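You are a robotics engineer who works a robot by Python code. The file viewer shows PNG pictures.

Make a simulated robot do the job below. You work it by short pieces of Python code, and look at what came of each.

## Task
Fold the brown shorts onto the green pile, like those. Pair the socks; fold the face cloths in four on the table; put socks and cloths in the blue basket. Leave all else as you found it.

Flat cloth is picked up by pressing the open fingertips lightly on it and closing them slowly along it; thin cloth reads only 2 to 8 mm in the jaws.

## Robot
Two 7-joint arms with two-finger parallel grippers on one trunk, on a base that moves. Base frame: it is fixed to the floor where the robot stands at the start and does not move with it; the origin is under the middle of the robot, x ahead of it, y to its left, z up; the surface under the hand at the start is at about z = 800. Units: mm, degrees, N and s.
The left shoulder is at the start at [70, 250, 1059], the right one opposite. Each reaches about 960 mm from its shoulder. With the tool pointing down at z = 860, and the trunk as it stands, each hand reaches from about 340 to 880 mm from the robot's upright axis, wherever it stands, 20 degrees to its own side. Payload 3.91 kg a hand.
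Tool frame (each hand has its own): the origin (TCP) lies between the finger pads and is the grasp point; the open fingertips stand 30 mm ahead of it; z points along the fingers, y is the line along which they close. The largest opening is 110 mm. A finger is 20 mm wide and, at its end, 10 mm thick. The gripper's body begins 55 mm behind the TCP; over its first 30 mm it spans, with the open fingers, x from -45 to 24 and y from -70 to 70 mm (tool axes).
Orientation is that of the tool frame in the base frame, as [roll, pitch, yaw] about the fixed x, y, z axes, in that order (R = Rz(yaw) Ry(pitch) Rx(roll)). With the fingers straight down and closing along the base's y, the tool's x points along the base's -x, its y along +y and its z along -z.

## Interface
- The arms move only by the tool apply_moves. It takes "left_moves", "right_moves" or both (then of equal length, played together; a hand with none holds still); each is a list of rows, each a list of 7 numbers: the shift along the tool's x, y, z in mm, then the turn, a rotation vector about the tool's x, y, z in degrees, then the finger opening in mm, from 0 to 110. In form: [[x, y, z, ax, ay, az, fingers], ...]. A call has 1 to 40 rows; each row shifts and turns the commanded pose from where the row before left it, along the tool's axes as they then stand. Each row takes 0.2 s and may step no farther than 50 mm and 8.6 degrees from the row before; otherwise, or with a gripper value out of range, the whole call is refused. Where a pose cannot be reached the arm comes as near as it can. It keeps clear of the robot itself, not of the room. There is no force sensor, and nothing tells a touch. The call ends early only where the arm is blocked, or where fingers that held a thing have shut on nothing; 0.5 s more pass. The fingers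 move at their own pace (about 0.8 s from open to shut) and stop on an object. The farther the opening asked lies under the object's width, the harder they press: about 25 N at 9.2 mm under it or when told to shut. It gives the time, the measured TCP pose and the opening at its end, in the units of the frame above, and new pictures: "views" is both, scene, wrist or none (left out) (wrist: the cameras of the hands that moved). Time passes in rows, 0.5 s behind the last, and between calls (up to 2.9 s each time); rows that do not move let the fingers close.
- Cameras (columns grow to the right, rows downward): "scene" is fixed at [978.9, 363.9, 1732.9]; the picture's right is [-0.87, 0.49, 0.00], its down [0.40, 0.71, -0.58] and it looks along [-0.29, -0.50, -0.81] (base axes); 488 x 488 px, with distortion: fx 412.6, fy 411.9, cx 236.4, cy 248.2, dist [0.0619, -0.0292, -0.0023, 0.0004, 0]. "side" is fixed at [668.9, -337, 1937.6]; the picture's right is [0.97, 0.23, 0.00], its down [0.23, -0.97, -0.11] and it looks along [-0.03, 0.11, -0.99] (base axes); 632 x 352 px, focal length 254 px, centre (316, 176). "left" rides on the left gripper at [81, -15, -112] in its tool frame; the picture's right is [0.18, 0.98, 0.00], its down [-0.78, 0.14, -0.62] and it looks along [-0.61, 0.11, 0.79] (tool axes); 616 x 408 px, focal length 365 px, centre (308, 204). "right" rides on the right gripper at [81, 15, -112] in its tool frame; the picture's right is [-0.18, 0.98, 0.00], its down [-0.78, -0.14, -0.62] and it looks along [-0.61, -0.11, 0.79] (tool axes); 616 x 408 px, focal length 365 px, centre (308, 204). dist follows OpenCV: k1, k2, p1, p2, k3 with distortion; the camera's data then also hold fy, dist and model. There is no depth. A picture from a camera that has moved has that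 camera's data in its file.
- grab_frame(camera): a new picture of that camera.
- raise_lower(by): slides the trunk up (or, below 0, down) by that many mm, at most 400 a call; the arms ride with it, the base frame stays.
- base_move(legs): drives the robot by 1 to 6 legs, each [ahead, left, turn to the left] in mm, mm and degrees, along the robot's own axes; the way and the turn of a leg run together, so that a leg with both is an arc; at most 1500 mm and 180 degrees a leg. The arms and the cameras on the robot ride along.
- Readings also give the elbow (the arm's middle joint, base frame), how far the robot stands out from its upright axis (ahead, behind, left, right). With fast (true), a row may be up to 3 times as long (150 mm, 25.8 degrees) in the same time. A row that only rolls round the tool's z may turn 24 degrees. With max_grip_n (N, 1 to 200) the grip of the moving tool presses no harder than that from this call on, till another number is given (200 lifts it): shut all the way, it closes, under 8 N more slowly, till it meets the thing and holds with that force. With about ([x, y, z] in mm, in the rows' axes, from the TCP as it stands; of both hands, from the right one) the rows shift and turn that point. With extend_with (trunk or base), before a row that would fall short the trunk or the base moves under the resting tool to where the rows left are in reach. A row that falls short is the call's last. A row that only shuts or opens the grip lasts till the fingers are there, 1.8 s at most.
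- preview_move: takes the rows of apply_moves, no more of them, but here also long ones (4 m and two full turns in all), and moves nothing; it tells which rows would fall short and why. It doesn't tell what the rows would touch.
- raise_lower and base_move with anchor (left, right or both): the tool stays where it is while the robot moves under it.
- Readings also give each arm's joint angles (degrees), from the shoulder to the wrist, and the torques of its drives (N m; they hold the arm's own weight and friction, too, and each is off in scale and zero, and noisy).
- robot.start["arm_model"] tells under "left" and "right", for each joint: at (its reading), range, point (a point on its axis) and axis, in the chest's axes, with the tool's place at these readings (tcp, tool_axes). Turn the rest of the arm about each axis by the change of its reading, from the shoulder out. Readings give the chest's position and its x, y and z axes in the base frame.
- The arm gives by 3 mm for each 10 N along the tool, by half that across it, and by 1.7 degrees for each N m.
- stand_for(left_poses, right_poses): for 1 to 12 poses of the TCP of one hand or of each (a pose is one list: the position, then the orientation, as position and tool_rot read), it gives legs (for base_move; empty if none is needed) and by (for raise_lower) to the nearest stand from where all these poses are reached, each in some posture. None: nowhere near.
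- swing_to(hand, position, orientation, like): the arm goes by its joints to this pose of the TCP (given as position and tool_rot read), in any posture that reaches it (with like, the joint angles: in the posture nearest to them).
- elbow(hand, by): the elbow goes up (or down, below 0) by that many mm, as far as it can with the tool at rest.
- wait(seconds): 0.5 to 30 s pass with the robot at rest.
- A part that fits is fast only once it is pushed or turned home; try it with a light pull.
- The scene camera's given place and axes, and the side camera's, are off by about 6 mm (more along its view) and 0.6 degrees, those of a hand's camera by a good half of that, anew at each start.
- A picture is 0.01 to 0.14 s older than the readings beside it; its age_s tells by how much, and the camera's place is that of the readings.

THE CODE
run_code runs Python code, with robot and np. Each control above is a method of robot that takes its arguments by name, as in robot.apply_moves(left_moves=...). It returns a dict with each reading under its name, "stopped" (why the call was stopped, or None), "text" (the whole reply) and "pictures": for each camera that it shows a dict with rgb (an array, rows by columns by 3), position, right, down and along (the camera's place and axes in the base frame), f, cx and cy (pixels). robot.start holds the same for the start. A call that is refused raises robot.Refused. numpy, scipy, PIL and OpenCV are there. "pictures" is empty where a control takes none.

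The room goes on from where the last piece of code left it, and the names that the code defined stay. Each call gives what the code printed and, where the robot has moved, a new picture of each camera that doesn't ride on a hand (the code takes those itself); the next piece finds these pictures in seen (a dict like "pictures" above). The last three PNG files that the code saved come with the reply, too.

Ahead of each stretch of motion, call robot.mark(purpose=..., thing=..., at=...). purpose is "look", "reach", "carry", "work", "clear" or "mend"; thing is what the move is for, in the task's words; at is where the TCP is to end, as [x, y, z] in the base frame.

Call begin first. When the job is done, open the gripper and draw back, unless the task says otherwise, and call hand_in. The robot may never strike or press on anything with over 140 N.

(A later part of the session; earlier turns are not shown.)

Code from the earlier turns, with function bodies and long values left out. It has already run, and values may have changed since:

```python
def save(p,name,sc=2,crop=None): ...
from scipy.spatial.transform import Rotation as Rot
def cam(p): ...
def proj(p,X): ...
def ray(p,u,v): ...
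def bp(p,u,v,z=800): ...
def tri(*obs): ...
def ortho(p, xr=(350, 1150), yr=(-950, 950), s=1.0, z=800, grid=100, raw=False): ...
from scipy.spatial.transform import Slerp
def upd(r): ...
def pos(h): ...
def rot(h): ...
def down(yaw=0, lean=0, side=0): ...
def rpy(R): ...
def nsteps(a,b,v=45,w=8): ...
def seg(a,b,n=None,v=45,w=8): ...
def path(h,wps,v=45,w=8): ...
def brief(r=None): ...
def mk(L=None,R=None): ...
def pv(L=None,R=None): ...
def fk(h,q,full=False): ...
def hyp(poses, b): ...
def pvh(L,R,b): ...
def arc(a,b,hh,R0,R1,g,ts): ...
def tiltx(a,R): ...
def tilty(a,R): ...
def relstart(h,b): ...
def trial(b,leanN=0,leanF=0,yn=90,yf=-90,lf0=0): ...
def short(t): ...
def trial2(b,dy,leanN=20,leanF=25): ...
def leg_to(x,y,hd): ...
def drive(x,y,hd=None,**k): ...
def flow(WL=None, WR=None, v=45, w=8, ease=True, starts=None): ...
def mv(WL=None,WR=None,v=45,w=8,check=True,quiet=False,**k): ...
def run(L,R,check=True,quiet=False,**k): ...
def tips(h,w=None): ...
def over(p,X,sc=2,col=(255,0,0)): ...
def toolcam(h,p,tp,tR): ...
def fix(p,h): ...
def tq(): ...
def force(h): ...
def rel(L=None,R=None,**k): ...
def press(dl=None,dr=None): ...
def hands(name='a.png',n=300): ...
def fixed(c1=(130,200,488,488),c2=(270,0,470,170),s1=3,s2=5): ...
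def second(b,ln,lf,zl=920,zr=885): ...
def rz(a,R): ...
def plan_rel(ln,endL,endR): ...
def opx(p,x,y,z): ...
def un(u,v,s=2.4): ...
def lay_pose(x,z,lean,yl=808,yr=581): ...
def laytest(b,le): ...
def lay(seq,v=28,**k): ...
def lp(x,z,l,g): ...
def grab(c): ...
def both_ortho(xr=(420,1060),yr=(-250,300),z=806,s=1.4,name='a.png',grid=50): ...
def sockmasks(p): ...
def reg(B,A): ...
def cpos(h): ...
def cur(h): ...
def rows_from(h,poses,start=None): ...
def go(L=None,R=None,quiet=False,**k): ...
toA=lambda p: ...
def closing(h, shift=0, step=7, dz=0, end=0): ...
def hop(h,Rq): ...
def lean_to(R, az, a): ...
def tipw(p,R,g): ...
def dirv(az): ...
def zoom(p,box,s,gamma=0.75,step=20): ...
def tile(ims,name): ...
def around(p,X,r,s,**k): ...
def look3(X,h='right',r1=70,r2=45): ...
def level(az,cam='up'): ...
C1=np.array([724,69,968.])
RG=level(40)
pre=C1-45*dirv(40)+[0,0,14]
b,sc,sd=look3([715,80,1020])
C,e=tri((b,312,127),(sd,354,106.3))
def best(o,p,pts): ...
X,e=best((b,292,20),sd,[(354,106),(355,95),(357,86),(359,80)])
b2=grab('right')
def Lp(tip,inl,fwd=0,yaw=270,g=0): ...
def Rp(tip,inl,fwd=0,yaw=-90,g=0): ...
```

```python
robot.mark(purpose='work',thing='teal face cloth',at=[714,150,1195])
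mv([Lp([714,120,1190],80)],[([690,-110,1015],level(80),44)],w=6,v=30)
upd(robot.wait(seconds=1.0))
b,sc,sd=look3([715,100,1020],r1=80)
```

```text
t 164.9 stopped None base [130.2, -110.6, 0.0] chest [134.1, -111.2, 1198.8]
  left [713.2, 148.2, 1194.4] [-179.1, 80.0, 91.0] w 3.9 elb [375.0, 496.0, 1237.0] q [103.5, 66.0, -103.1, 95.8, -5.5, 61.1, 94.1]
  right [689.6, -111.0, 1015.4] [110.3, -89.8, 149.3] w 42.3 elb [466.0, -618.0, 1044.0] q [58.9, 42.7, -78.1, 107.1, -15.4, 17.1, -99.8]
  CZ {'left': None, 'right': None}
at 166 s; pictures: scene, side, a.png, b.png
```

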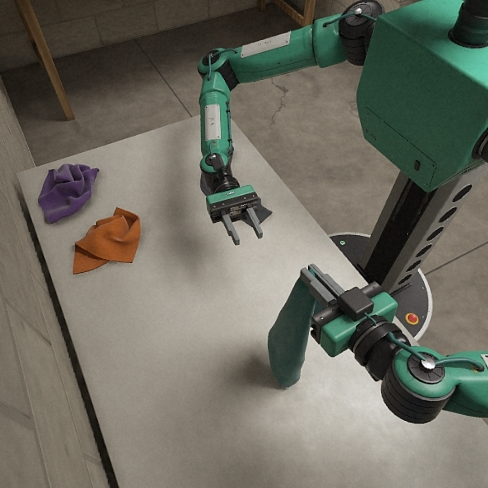

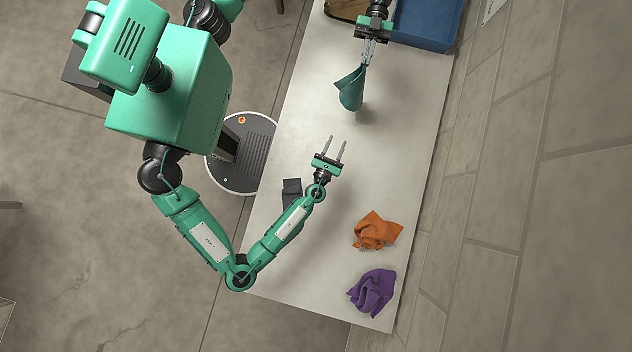

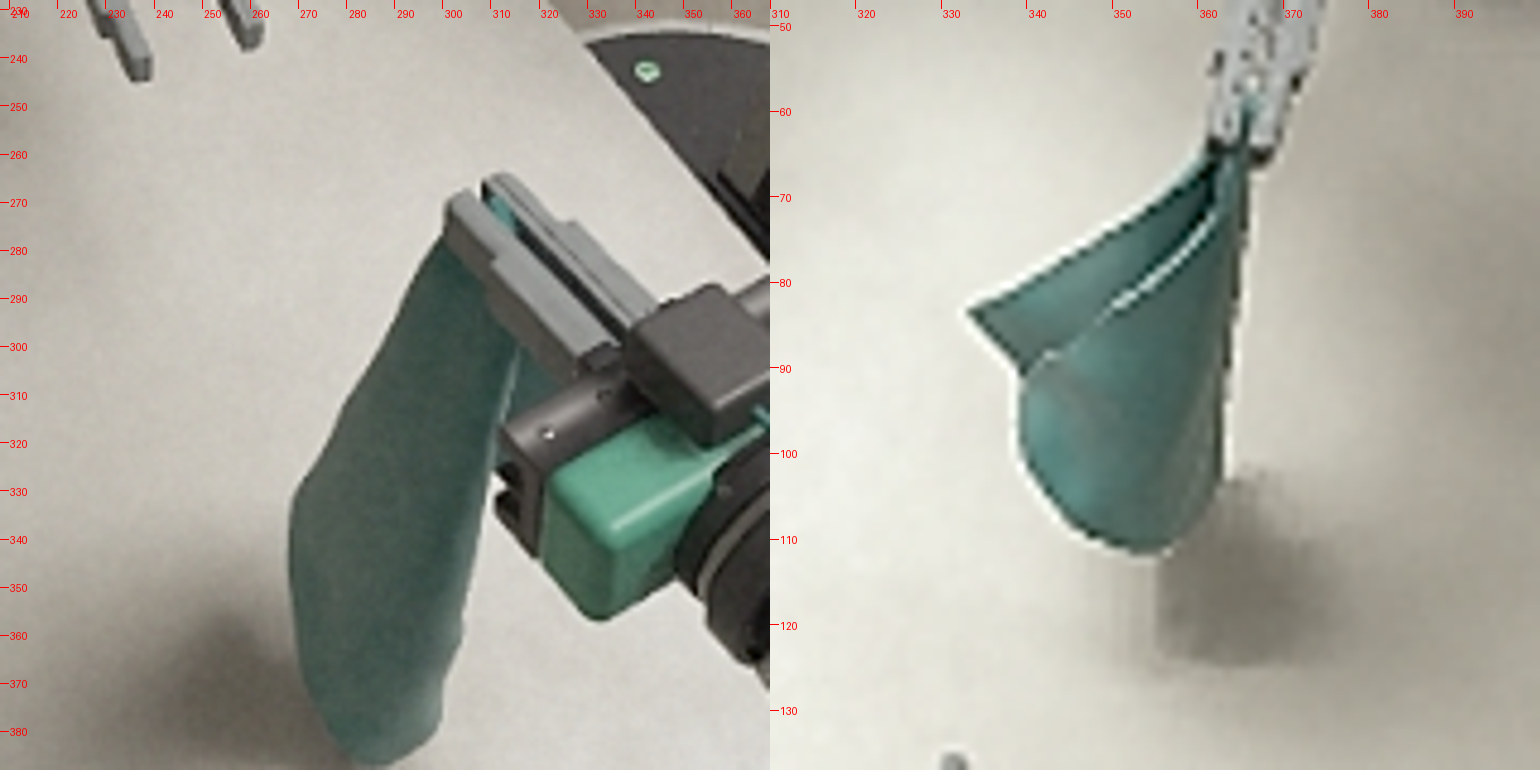

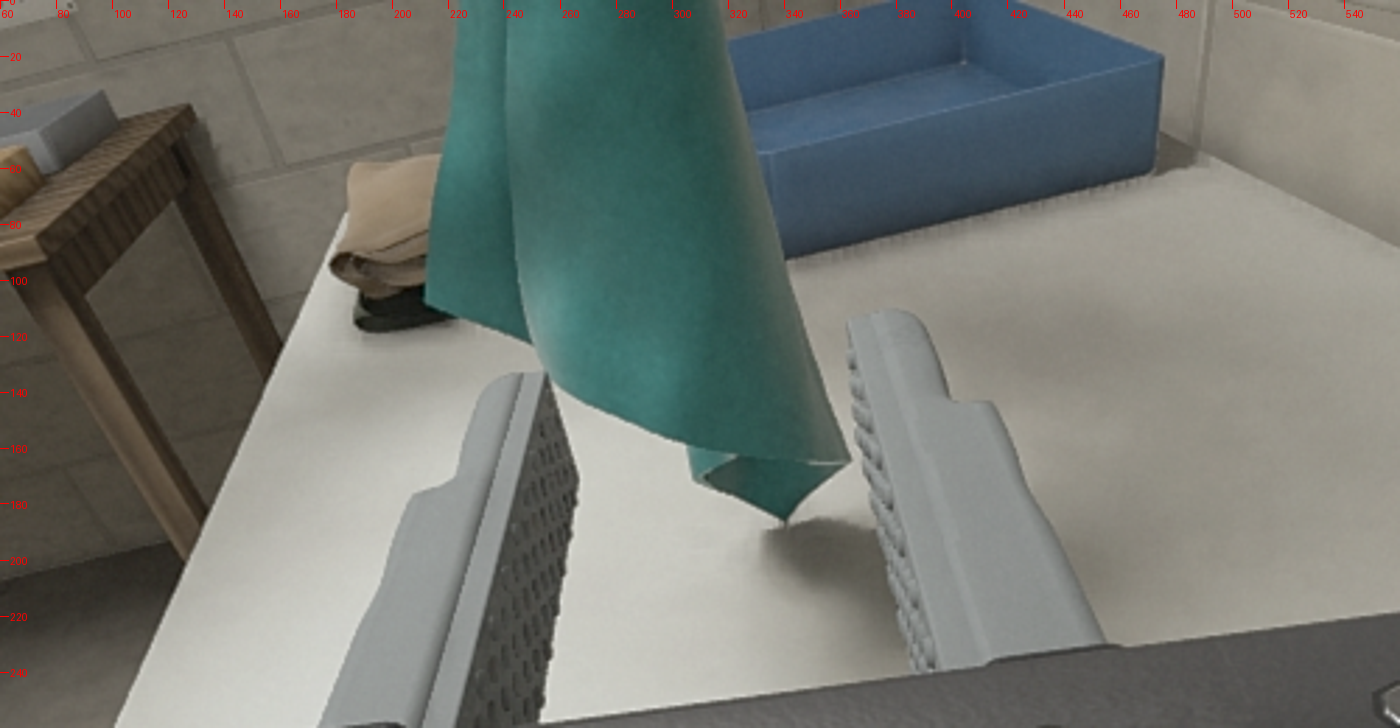

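```python
C,e=tri((b,212,108),(sd,333,83.5)); print('corner',C,e)
for uv in [(230,115),(248,122)]: print('lower hem',best((b,*uv),sd,[(333,83.5),(339,90.5),(345,97)]))
for uv in [(217,60),(222,10)]: print('upper hem',best((b,*uv),sd,[(333,83.5),(350,74),(361,65)]))
for uv in [(244,100),(258,138),(290,153),(360,165)]: print('front',best((b,*uv),sd,[(341,89),(339,93),(339,100),(345,109),(354,111.5),(362,105)]))
print('low',tri((b,341,186),(sc,285,388)))
a=grab('left'); zoom(a,(60,0,560,300),2.6).save('c.png')
```

```text
corner [623.89194206 146.75485472 959.84517962] [1.9, 1.9]
lower hem (array([641.75193246, 134.61514369, 953.12796794]), [0.2, 0.2])
lower hem (array([657.37123408, 126.6890349 , 944.80296692]), [0.0, 0.0])
upper hem (array([ 645.96173702,  146.09371035, 1002.93601626]), [0.3, 0.3])
upper hem (array([ 663.39783858,  140.90603022, 1042.23703331]), [0.3, 0.3])
front (array([663.61921826,  70.54455625, 987.19059864]), [0.2, 0.2])
front (array([663.92405849,  89.62200769, 943.26928121]), [0.4, 0.4])
front (array([688.41077869,  71.35719785, 930.19786429]), [0.4, 0.4])
front (array([763.73676475, 129.79446149, 860.08584676]), [1.0, 1.0])
low (array([748.1281411 , 176.01490934, 803.9915001 ]), [1.1, 1.1])
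at 169 s; pictures: c.png
```

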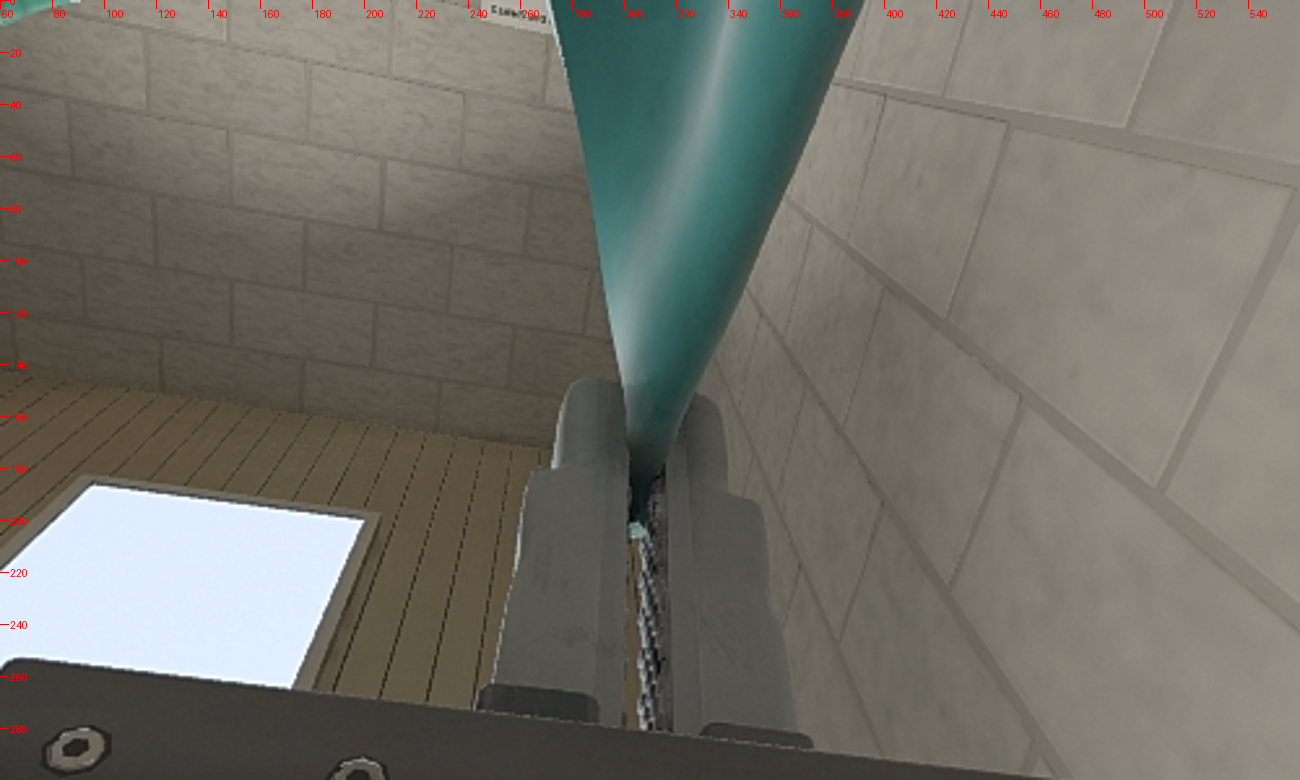

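```python
R_now=rot('left')
def pvseq(WL,WR=None):
    f=lambda W:[(np.array(p,float),R,g) for p,R,g in W] if W else None
    return short(robot.preview_move(**mk(f(WL),f(WR)))['text'])
for rotA in (90,75):
  RA=rz(rotA,R_now)
  Cn=np.array([714,120,985.])+Rot.from_euler('z',rotA,degrees=True).apply([-89,27,0]); az=rotA-30
  RGr=rz(az-90,tiltx(70,down(-90)))
  for fw in (0,20):
    WL=[tipw([714,120,1210],rz(rotA/2,R_now),0),tipw([714,120,1215],RA,0),tipw([714,120,1215],RA,0),Lp([700,90,1120],0,yaw=90),Lp([640,90,1075],0,yaw=90),Lp([770,90,940],0,yaw=90),Lp([640,90,830],0,fw,yaw=90)]
    WR=[cur('right'),tipw(Cn-50*dirv(az),RGr,40),tipw(Cn+20*dirv(az),RGr,0),Rp([700,-160,1120],10),Rp([640,-160,1075],10),Rp([770,-160,940],10),Rp([640,-160,830],10,fw)]
    print(rotA,fw,pvseq(WL,WR))
```

```text
90 0 left : row 2, 3, 4, 5, 6, 7 (row 2: joint 3 at its end ; short by 23.0 mm and 45.0 degrees; another posture of
90 20 left : row 2, 3, 4, 5, 6, 7 (row 2: joint 3 at its end ; short by 23.0 mm and 45.0 degrees; another posture of
75 0 left : row 2, 3, 4, 5, 6, 7 (row 2: joint 3 at its end ; short by 16.0 mm and 30.0 degrees; another posture of
75 20 left : row 2, 3, 4, 5, 6, 7 (row 2: joint 3 at its end ; short by 16.0 mm and 30.0 degrees; another posture of
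at 169 s; pictures: scene, side
```

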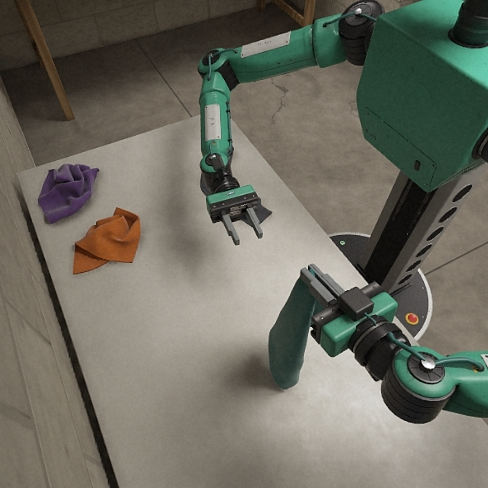

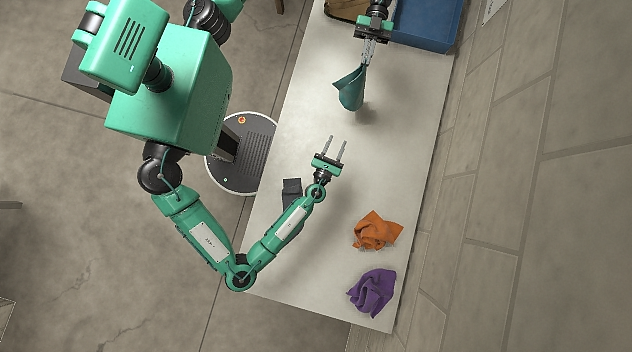

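```python
for ln in (84,88,92,96):
  for tip in ([714,120,1215],[760,120,1215]):
    R1=tiltx(-ln,down(270))
    WL=[tipw(tip,rz(a,R1),0) for a in (10,30,45,60,75,90)]
    t1=pvseq(WL)
    t2=pvseq(WL+[Lp([700,90,1120],0,yaw=90),Lp([640,90,1075],0,yaw=90),Lp([770,90,940],0,yaw=90),Lp([640,90,830],0,0,yaw=90)])
    print(ln,tip,t1,'||',t2)
```

```text
84 [714, 120, 1215] every row is in reach || every row is in reach
84 [760, 120, 1215] every row is in reach || every row is in reach
88 [714, 120, 1215] every row is in reach || every row is in reach
88 [760, 120, 1215] every row is in reach || every row is in reach
92 [714, 120, 1215] every row is in reach || every row is in reach
92 [760, 120, 1215] every row is in reach || every row is in reach
96 [714, 120, 1215] every row is in reach || every row is in reach
96 [760, 120, 1215] every row is in reach || every row is in reach
at 169 s; pictures: scene, side
```

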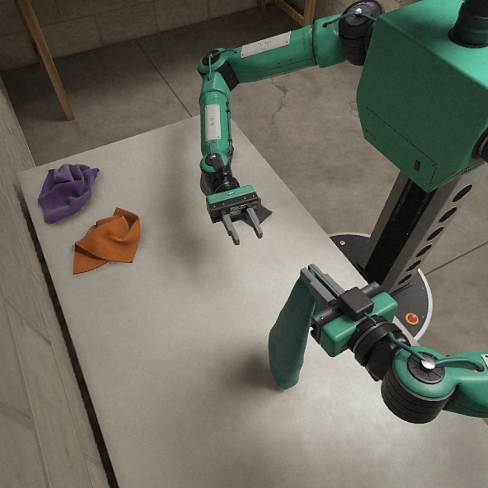

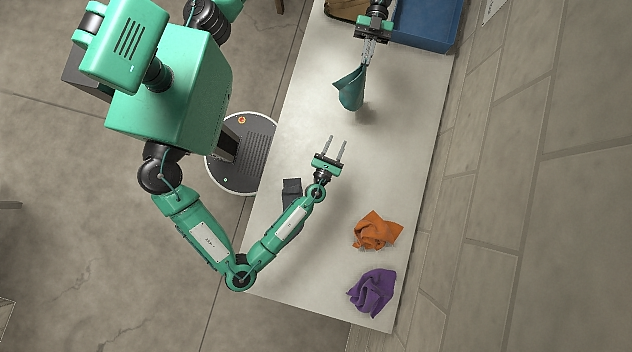

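```python
R1=tiltx(-88,down(270)); az=58
Cn=np.array([687,31,985.]); RGr=rz(az-90,tiltx(75,down(-90)))
robot.mark(purpose='reach',thing='teal face cloth',at=[685,28,1000])
WL=[tipw([714,120,1210],rz(15,R1),0),tipw([714,120,1215],rz(50,R1),0),tipw([714,120,1215],rz(90,R1),0)]
e=tipw(Cn-75*RGr.apply([0,0,1])+[0,0,14],RGr,44)
WR=[(pos('right')*.9+e[0]*.1,rot('right'),44),(pos('right')*.5+e[0]*.5,rz(68-90,tiltx(82,down(-90))),44),e]
mv(WL,WR,w=6,v=30)
upd(robot.wait(seconds=1.0))
b,sc,sd=look3([700,80,1030],r1=80)
```

```text
t 172.7 stopped None base [130.2, -110.6, 0.0] chest [134.0, -111.3, 1197.9]
  left [683.8, 120.4, 1216.3] [-171.4, 88.1, -171.6] w 4.0 elb [395.8, 467.0, 1317.1] q [123.6, 57.5, -121.6, 141.7, 7.6, -77.7, 105.2]
  right [632.8, -54.9, 1026.0] [-178.9, -75.1, 57.2] w 42.3 elb [533.0, -577.1, 1138.9] q [80.5, 35.5, -101.4, 126.3, -3.1, -34.4, -95.9]
  CZ {'left': None, 'right': None}
at 174 s; pictures: scene, side, a.png, b.png
```

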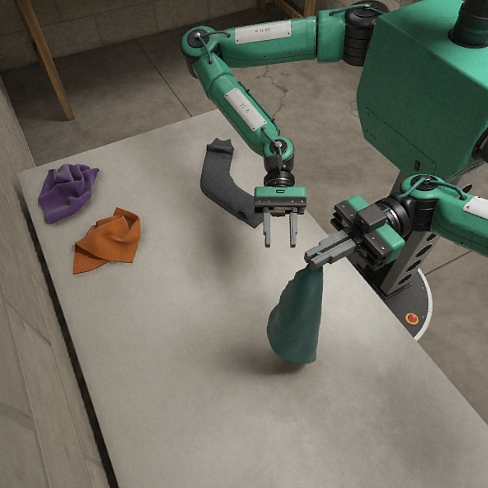

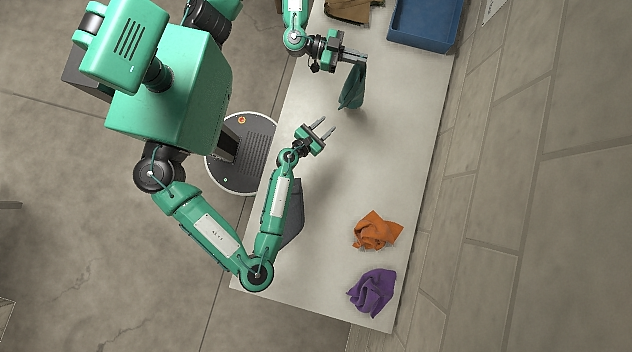

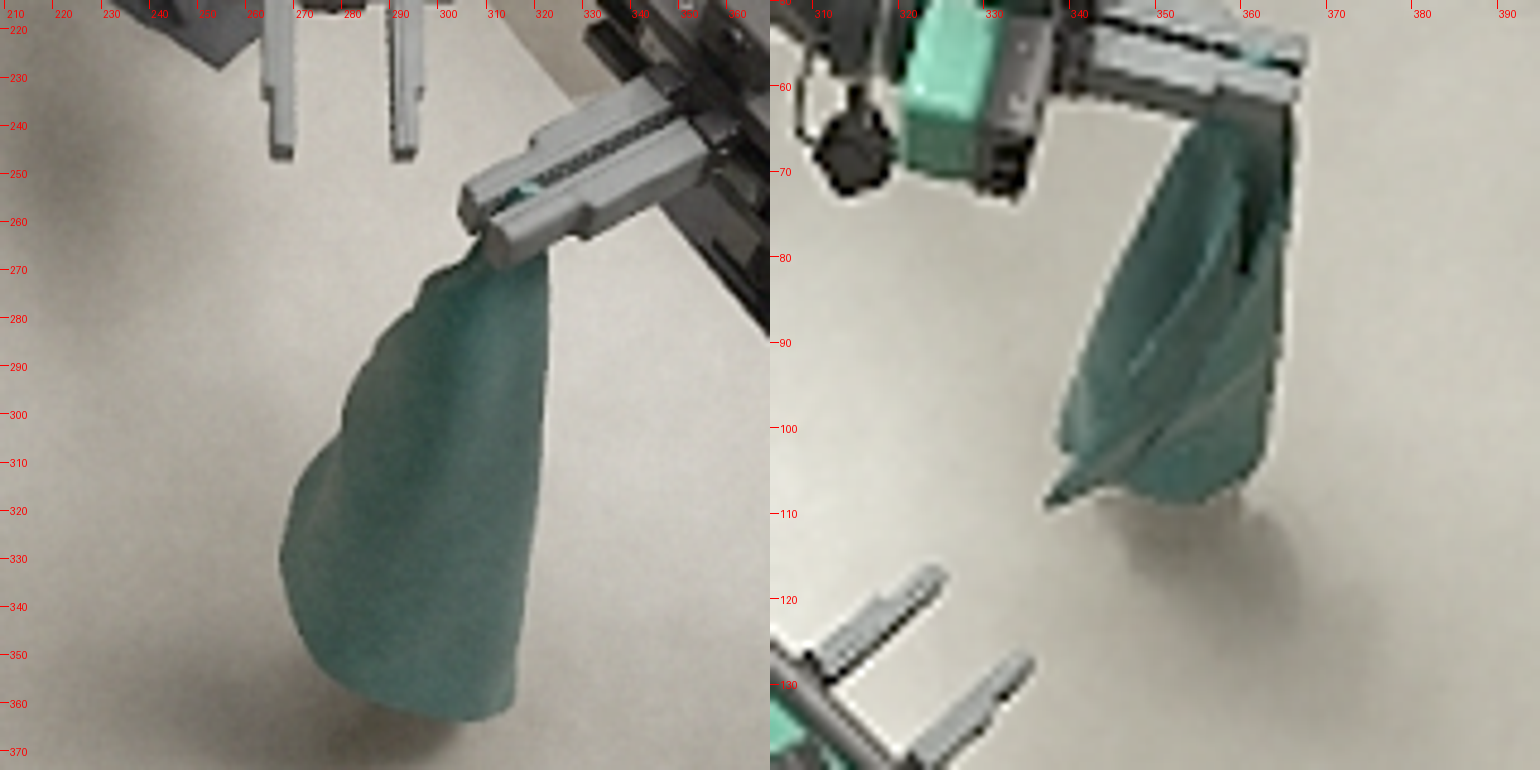

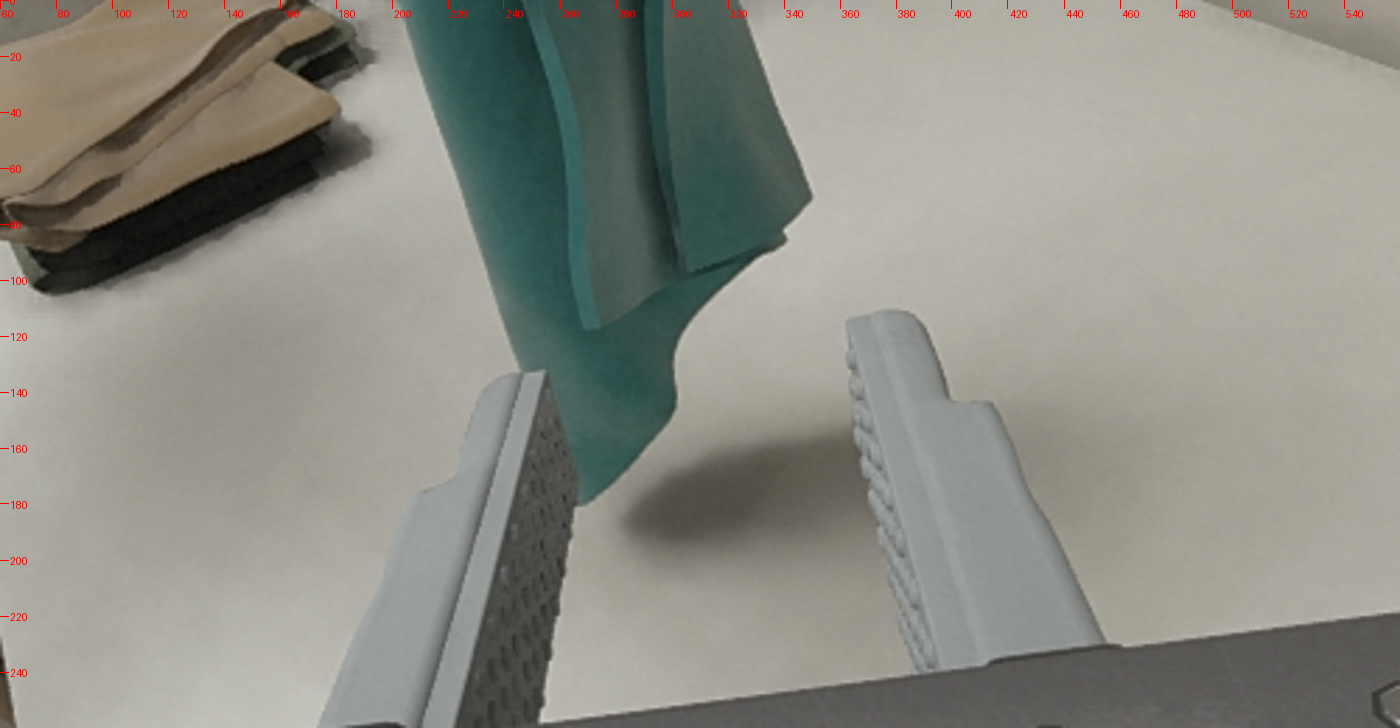

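```python
T=lambda X:rot('right').inv().apply(X-pos('right')).round()
for q in [(271,117),(305,97)]:
    for s in [(337.5,109),(339,102),(345,96)]:
        X,e=tri((b,*q),(sd,*s)); print(q,s,X.round(),e,T(X))
b2=grab('right');sd2=grab('side');a=grab('left')
tile([zoom(b2,(200,0,380,190),4.2),zoom(sd2,(330,52,375,114),13,step=10,gamma=.6)],'a.png'); zoom(a,(160,0,460,230),3.6,gamma=.6).save('b.png')
```

```text
(271, 117) (337.5, 109) [661.  39. 985.] [2.6, 2.6] [-15. -25. 102.]
(271, 117) (339, 102) [666.  75. 960.] [4.4, 4.4] [-31. -39. 141.]
(271, 117) (345, 96) [684. 123. 920.] [3.7, 3.7] [-56. -50. 199.]
(305, 97) (337.5, 109) [ 669.   26. 1002.] [7.5, 7.5] [ -0. -11.  91.]
(305, 97) (339, 102) [675.  55. 985.] [16.0, 16.0] [-10. -22. 123.]
(305, 97) (345, 96) [694.  98. 952.] [18.0, 18.0] [-30. -28. 176.]
at 176 s; pictures: a.png, b.png
```

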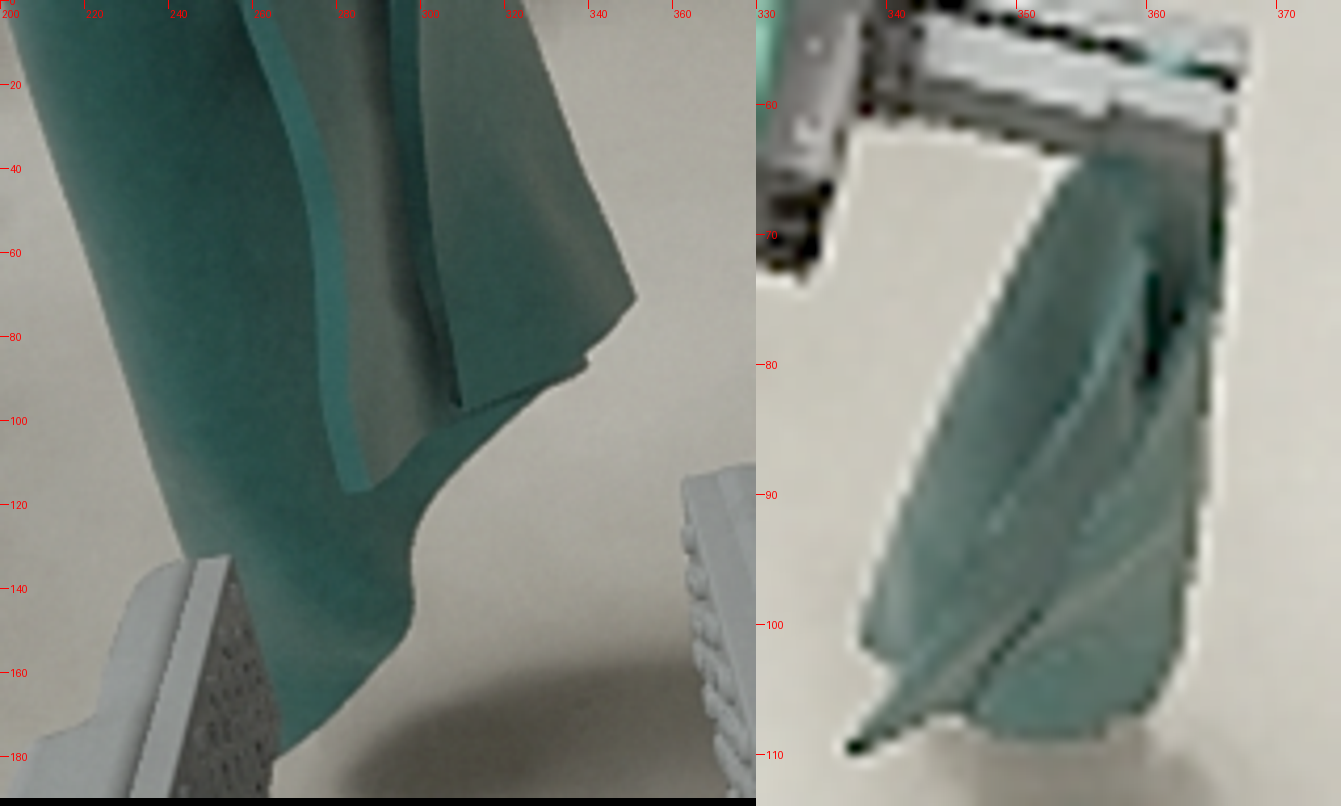

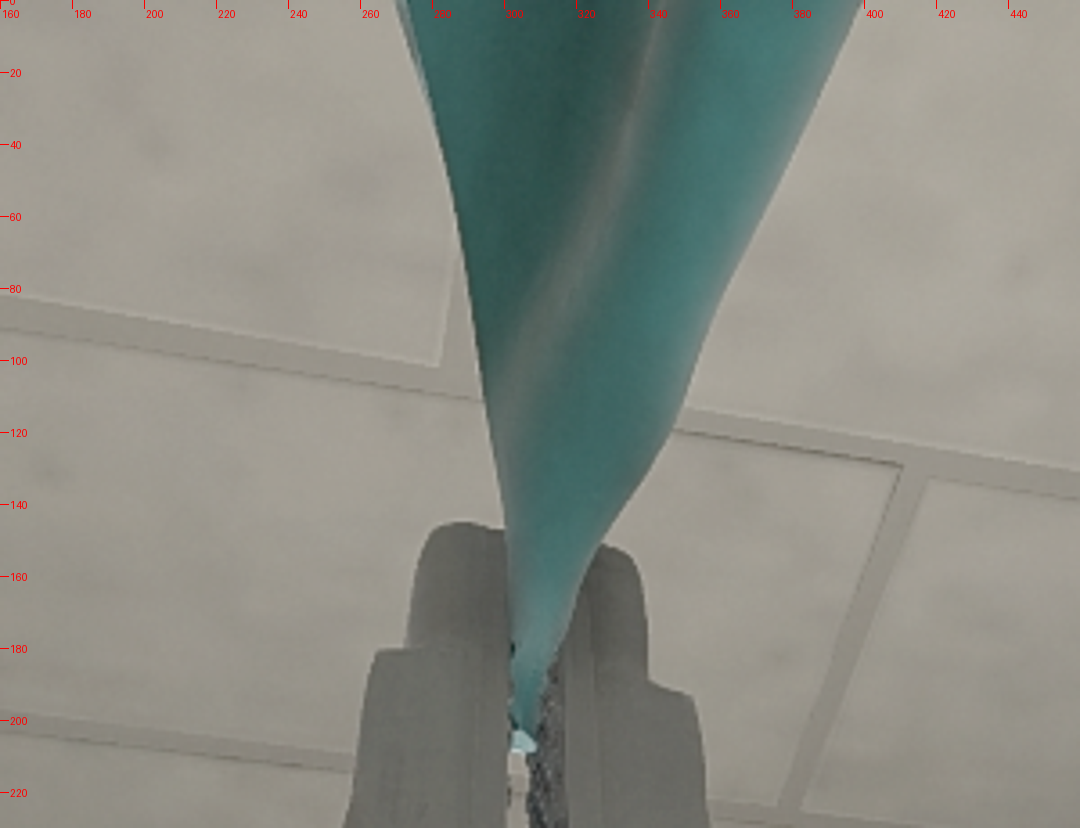

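```python
C,e=tri((b2,282,117),(sd2,337.2,109.7)); print(C,e)
C=(C+np.array([661,39,985]))/2
RG=rz(44-90,tiltx(72,down(-90))); zt=RG.apply([0,0,1]); xt=RG.apply([1,0,0])
mv(None,[tipw(C-25*zt+13*xt,RG,38),tipw(C+23*zt+13*xt,RG,38)],v=22,w=7)
b,sc,sd=look3([690,60,1010],r1=60,r2=35)
```

```text
[663.23954176  33.95743396 986.4698248 ] [0.2, 0.2]
t 177.3 stopped None base [130.2, -110.7, 0.0] chest [134.1, -110.8, 1197.9]
  left [683.7, 120.7, 1216.1] [-171.6, 88.1, -171.8] w 4.0 elb [396.1, 467.0, 1317.0] q [123.6, 57.5, -121.6, 141.7, 7.6, -77.7, 105.1]
  right [660.5, 35.5, 1000.0] [179.9, -71.8, 44.0] w 38.2 elb [580.1, -454.1, 1108.9] q [77.2, 16.3, -99.8, 115.4, 0.3, -57.1, -94.0]
  CZ {'left': None, 'right': None}
at 178 s; pictures: scene, side, a.png, b.png
```

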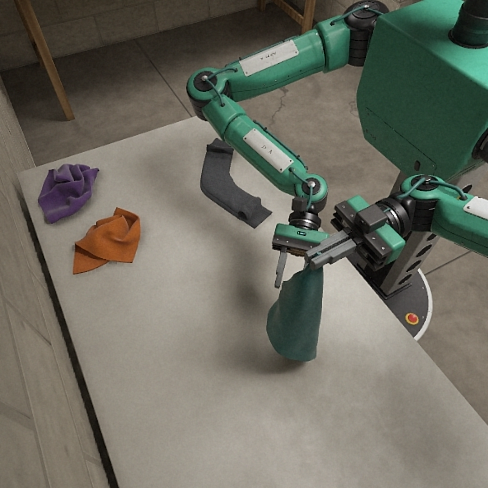

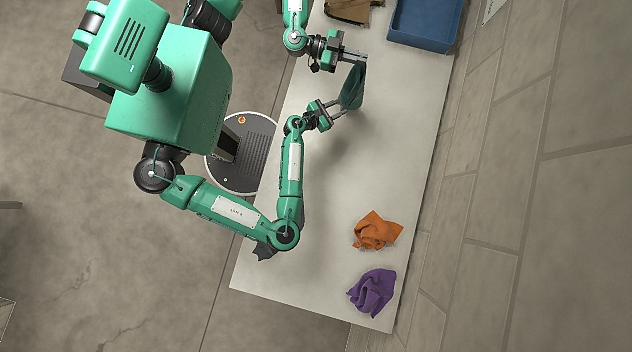

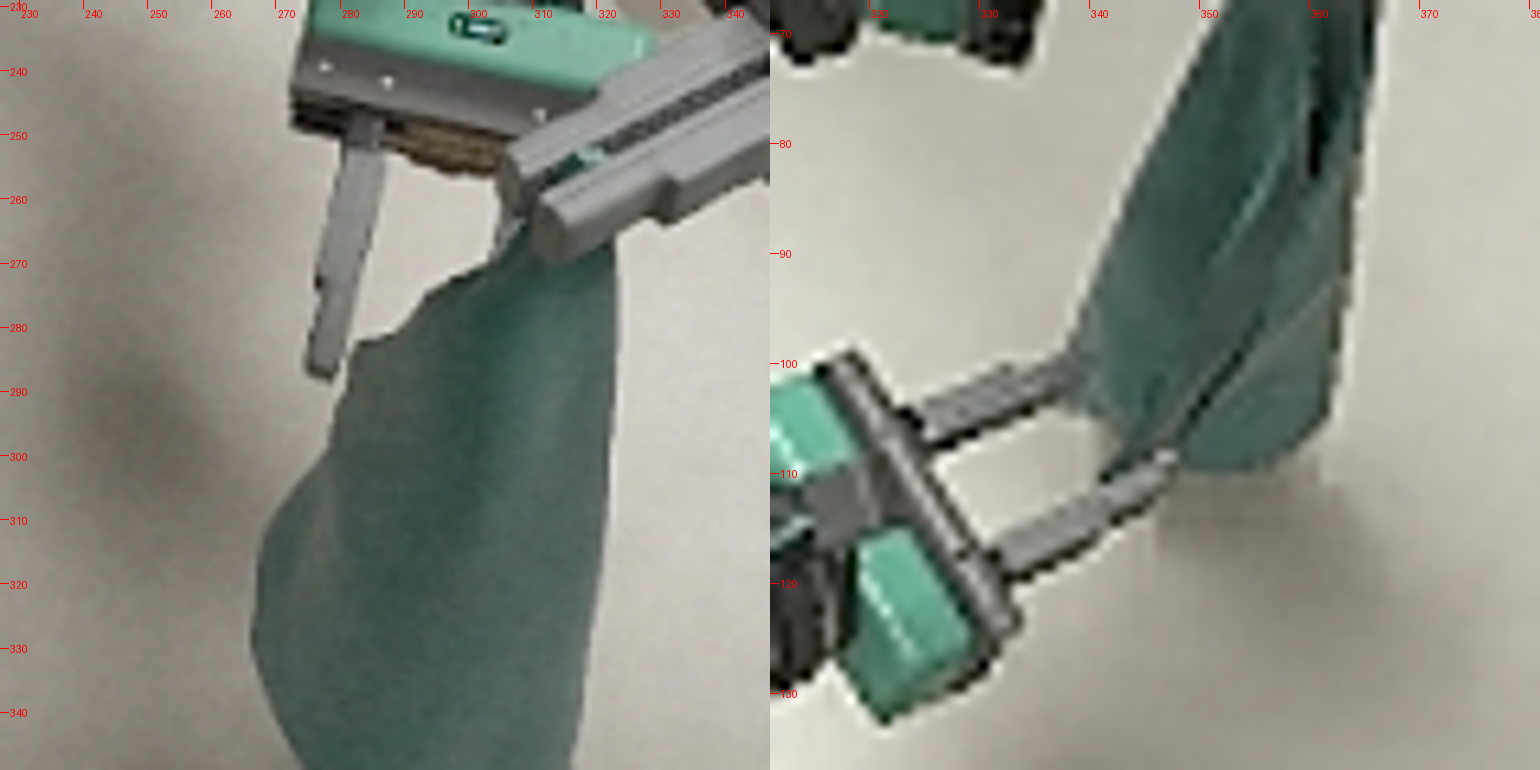

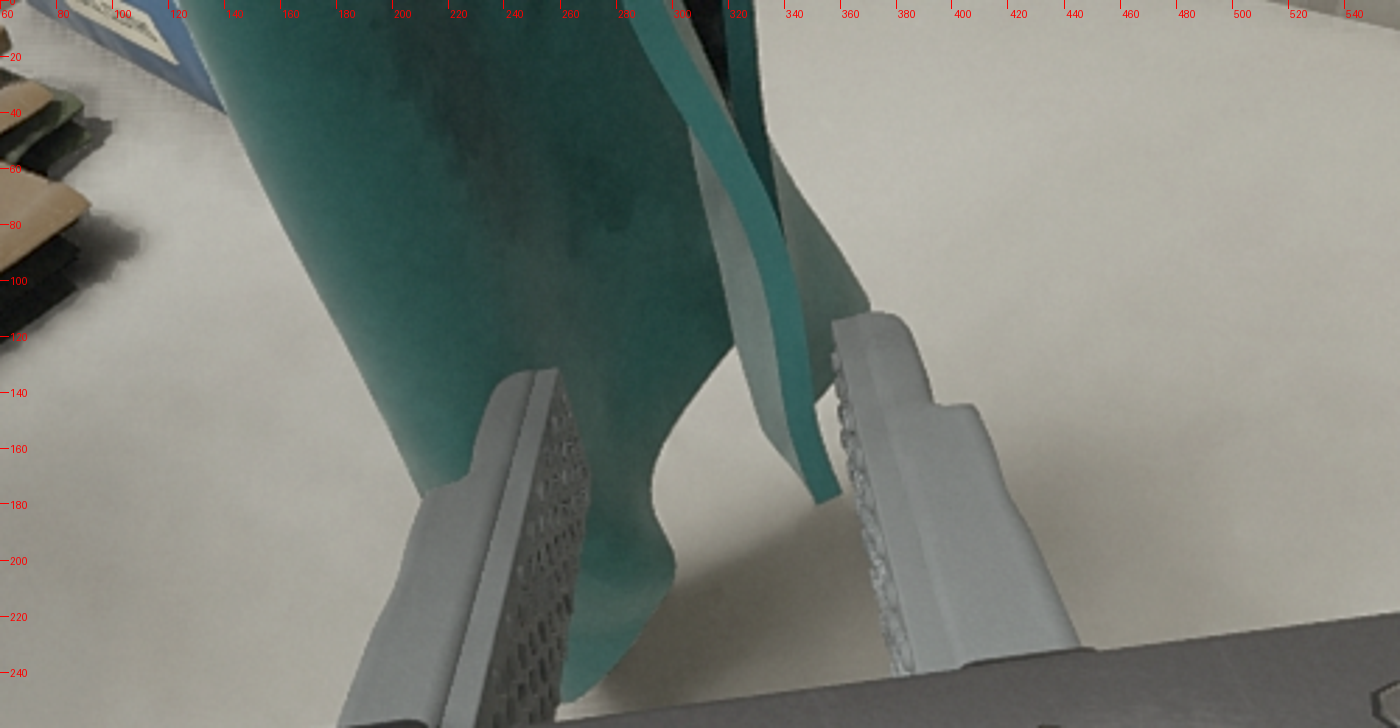

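```python
p,R0,_=cur('right'); ty=R0.apply([0,1,0]); zt=R0.apply([0,0,1])
run(None,[(p+ty*5+zt*2,R0,26),(p+ty*9+zt*3,R0,12),(p+ty*10+zt*3,R0,0),(p+ty*10.1+zt*3,R0,0)])
b=grab('right'); zoom(b,(60,0,560,260),2.4).save('c.png')
WL=[tipw([705,115,1190],Slerp([0,1],Rot.concatenate([rot('left'),down(90)]))(.5),0),Lp([690,100,1130],0,yaw=90)]
WR=[tipw([685,-50,1050],rz(-20,tiltx(45,down(-90))),0),Rp([690,-125,1130],10)]
L,R=flow(WL,WR,v=30,w=7); print(len(L)); pv(L,R)
print(pvseq(WL+[Lp([640,100,1085],0,yaw=90),Lp([775,100,945],0,yaw=90),Lp([640,100,825],0,20,yaw=90)],WR+[Rp([640,-150,1085],5),Rp([775,-150,945],5),Rp([640,-150,825],5,20)]))
```

```text
t 181.0 stopped None base [130.2, -110.6, 0.0] chest [134.2, -110.8, 1197.9]
  left [683.8, 120.9, 1216.1] [-171.3, 88.1, -171.6] w 4.0 elb [395.1, 467.1, 1315.9] q [123.6, 57.5, -121.6, 141.7, 7.6, -77.7, 105.1]
  right [669.7, 29.8, 999.6] [179.8, -71.7, 44.0] w 3.1 elb [579.0, -460.9, 1112.2] q [77.6, 17.2, -99.8, 114.8, 0.7, -55.5, -94.2]
  CZ {'left': None, 'right': None}
18
every row is in reach
every row is in reach
at 181 s; pictures: scene, side, c.png
```

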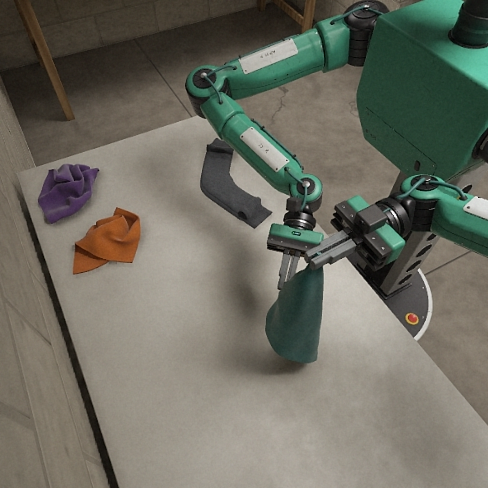

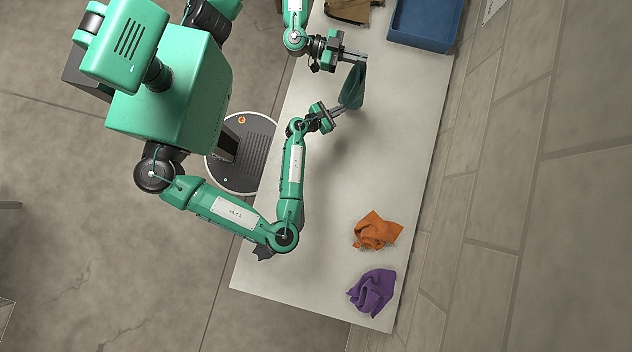

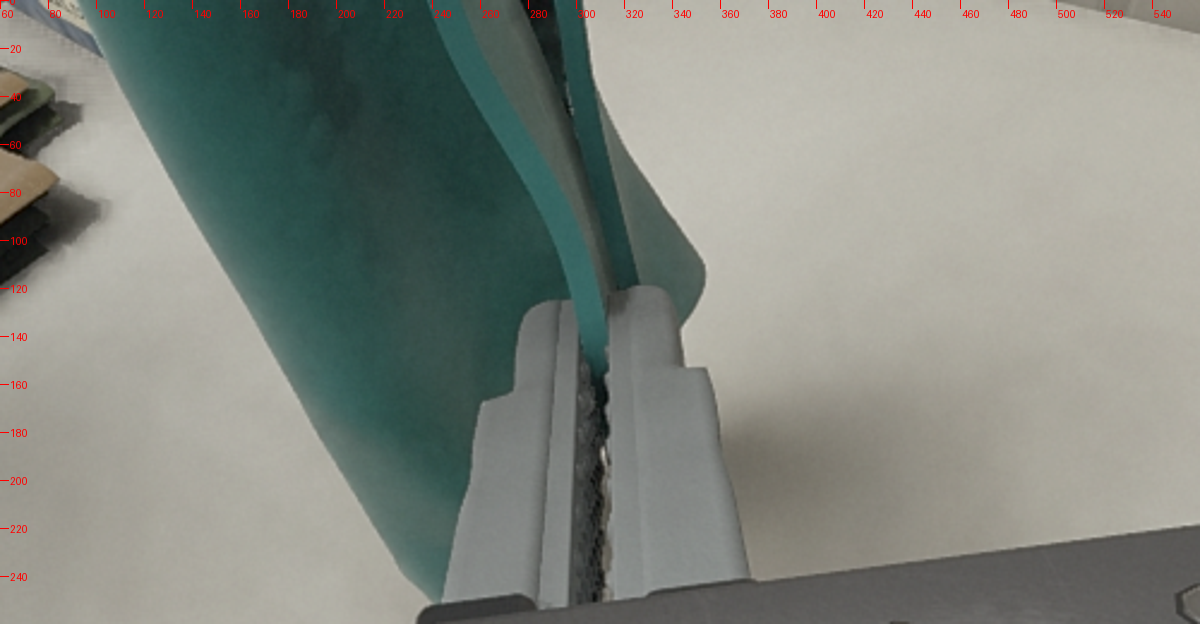

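```python
robot.mark(purpose='work',thing='teal face cloth',at=[690,-130,1160])
run(L,R)
def look4(X,r1=95,r2=60):
    a=grab('left');b=grab('right');sc=grab('scene');sd=grab('side')
    tile([around(sc,X,r1,385/r1,step=10),around(sd,X,r2,385/r2,step=10)],'a.png'); tile([zoom(a,(130,0,490,260),2.1),zoom(b,(130,0,490,260),2.1)],'b.png'); return a,b,sc,sd
a,b,sc,sd=look4([690,-10,1000])
```

```text
t 185.3 stopped None base [130.2, -110.6, 0.0] chest [134.7, -110.5, 1198.3]
  left [690.5, 100.3, 1160.3] [180.0, -0.1, -89.6] w 4.3 elb [479.0, 404.0, 1307.1] q [111.6, 44.3, -95.2, 103.0, 107.1, -96.0, 149.2]
  right [690.0, -130.7, 1159.5] [179.5, -10.0, 90.0] w 3.0 elb [444.0, -394.2, 1515.1] q [144.7, 6.5, -142.0, 96.7, -21.4, 53.2, -48.9]
  CZ {'left': None, 'right': None}
at 186 s; pictures: scene, side, a.png, b.png
```

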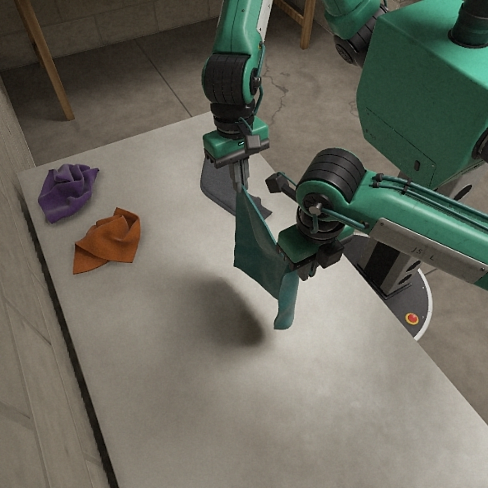

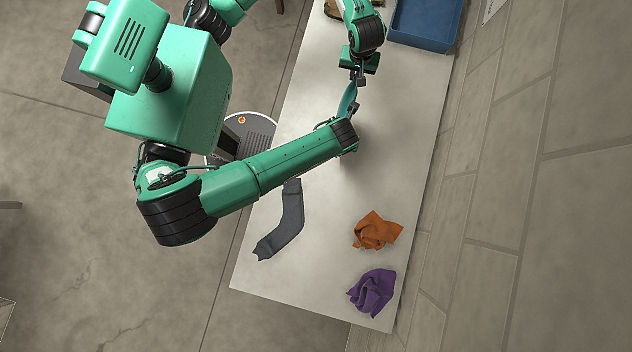

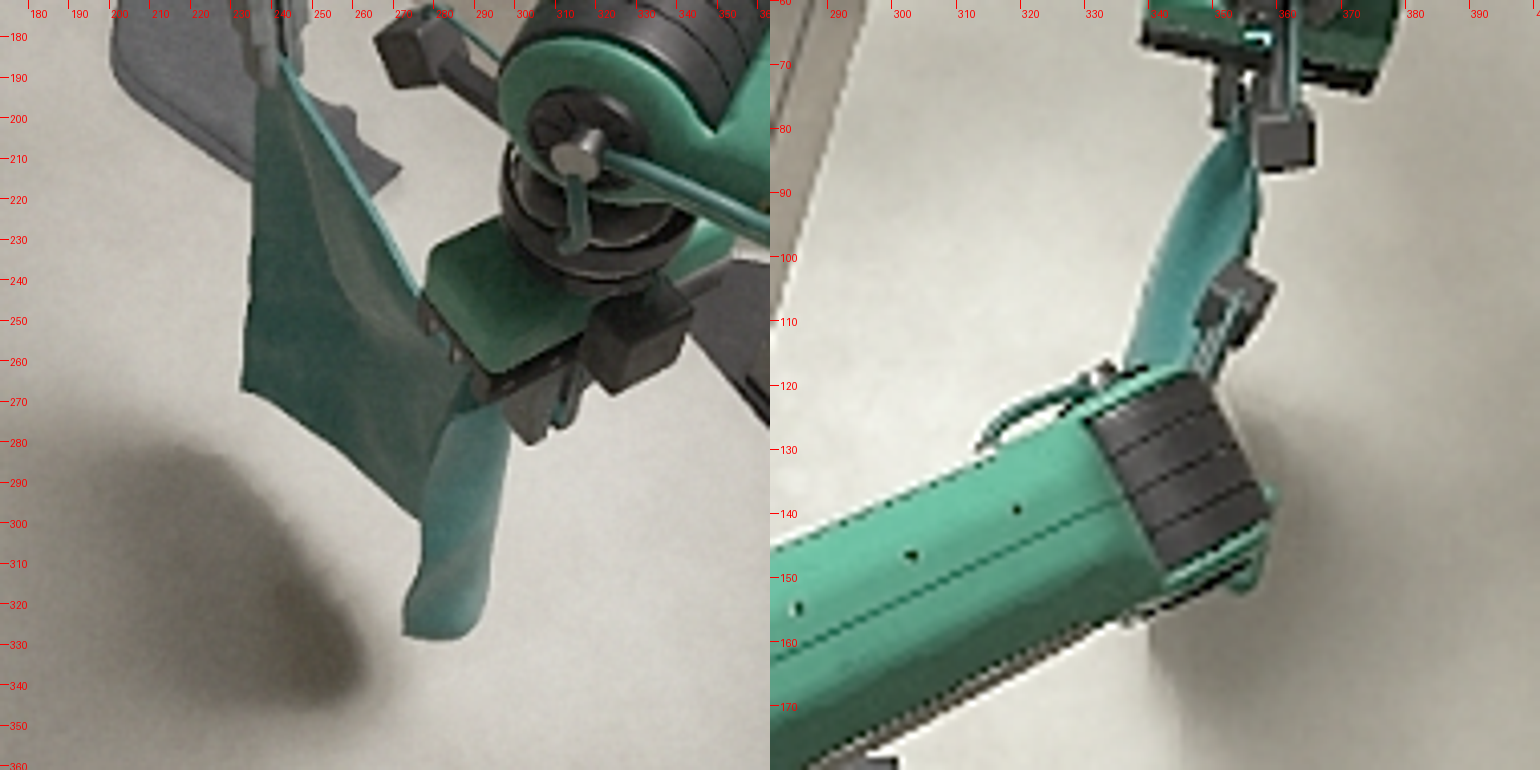

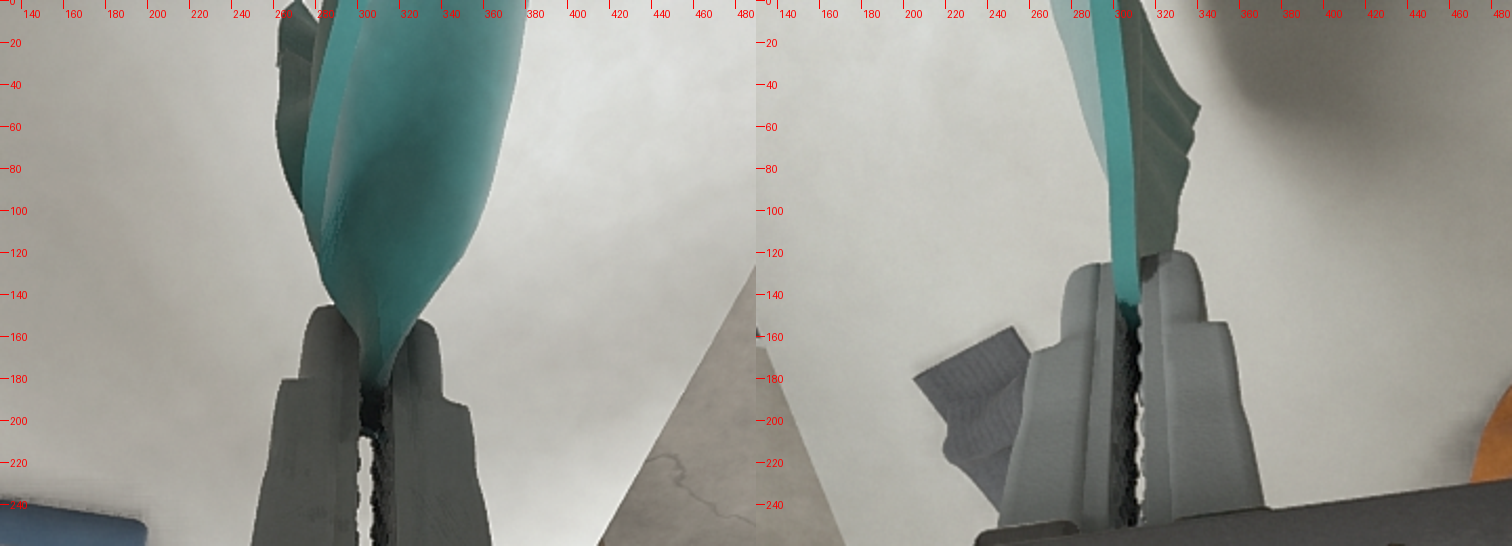

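```python
mv([Lp([670,108,1115],-25,yaw=90)],[Rp([670,-137,1115],15)],v=20,w=6)
a,b,sc,sd=look4([670,-10,1000]); tq()
```

```text
t 189.0 stopped None base [130.2, -110.6, 0.0] chest [134.6, -112.3, 1198.2]
  left [670.0, 93.6, 1142.7] [-180.0, 25.2, -90.2] w 4.3 elb [493.9, 334.9, 1384.9] q [123.6, 31.9, -114.7, 105.9, 105.2, -100.9, 154.9]
  right [669.4, -145.4, 1142.8] [-180.0, -15.0, 90.0] w 3.0 elb [460.9, -461.1, 1486.0] q [140.0, 16.4, -134.9, 103.2, -32.4, 50.6, -41.0]
  CZ {'left': None, 'right': None}
  tq L [23.29, -1.77, 8.59, -4.37, -0.12, -0.81, 0.06] R [24.89, 2.16, 7.22, -5.53, -0.05, 0.23, -0.03]
at 189 s; pictures: scene, side, a.png, b.png
```

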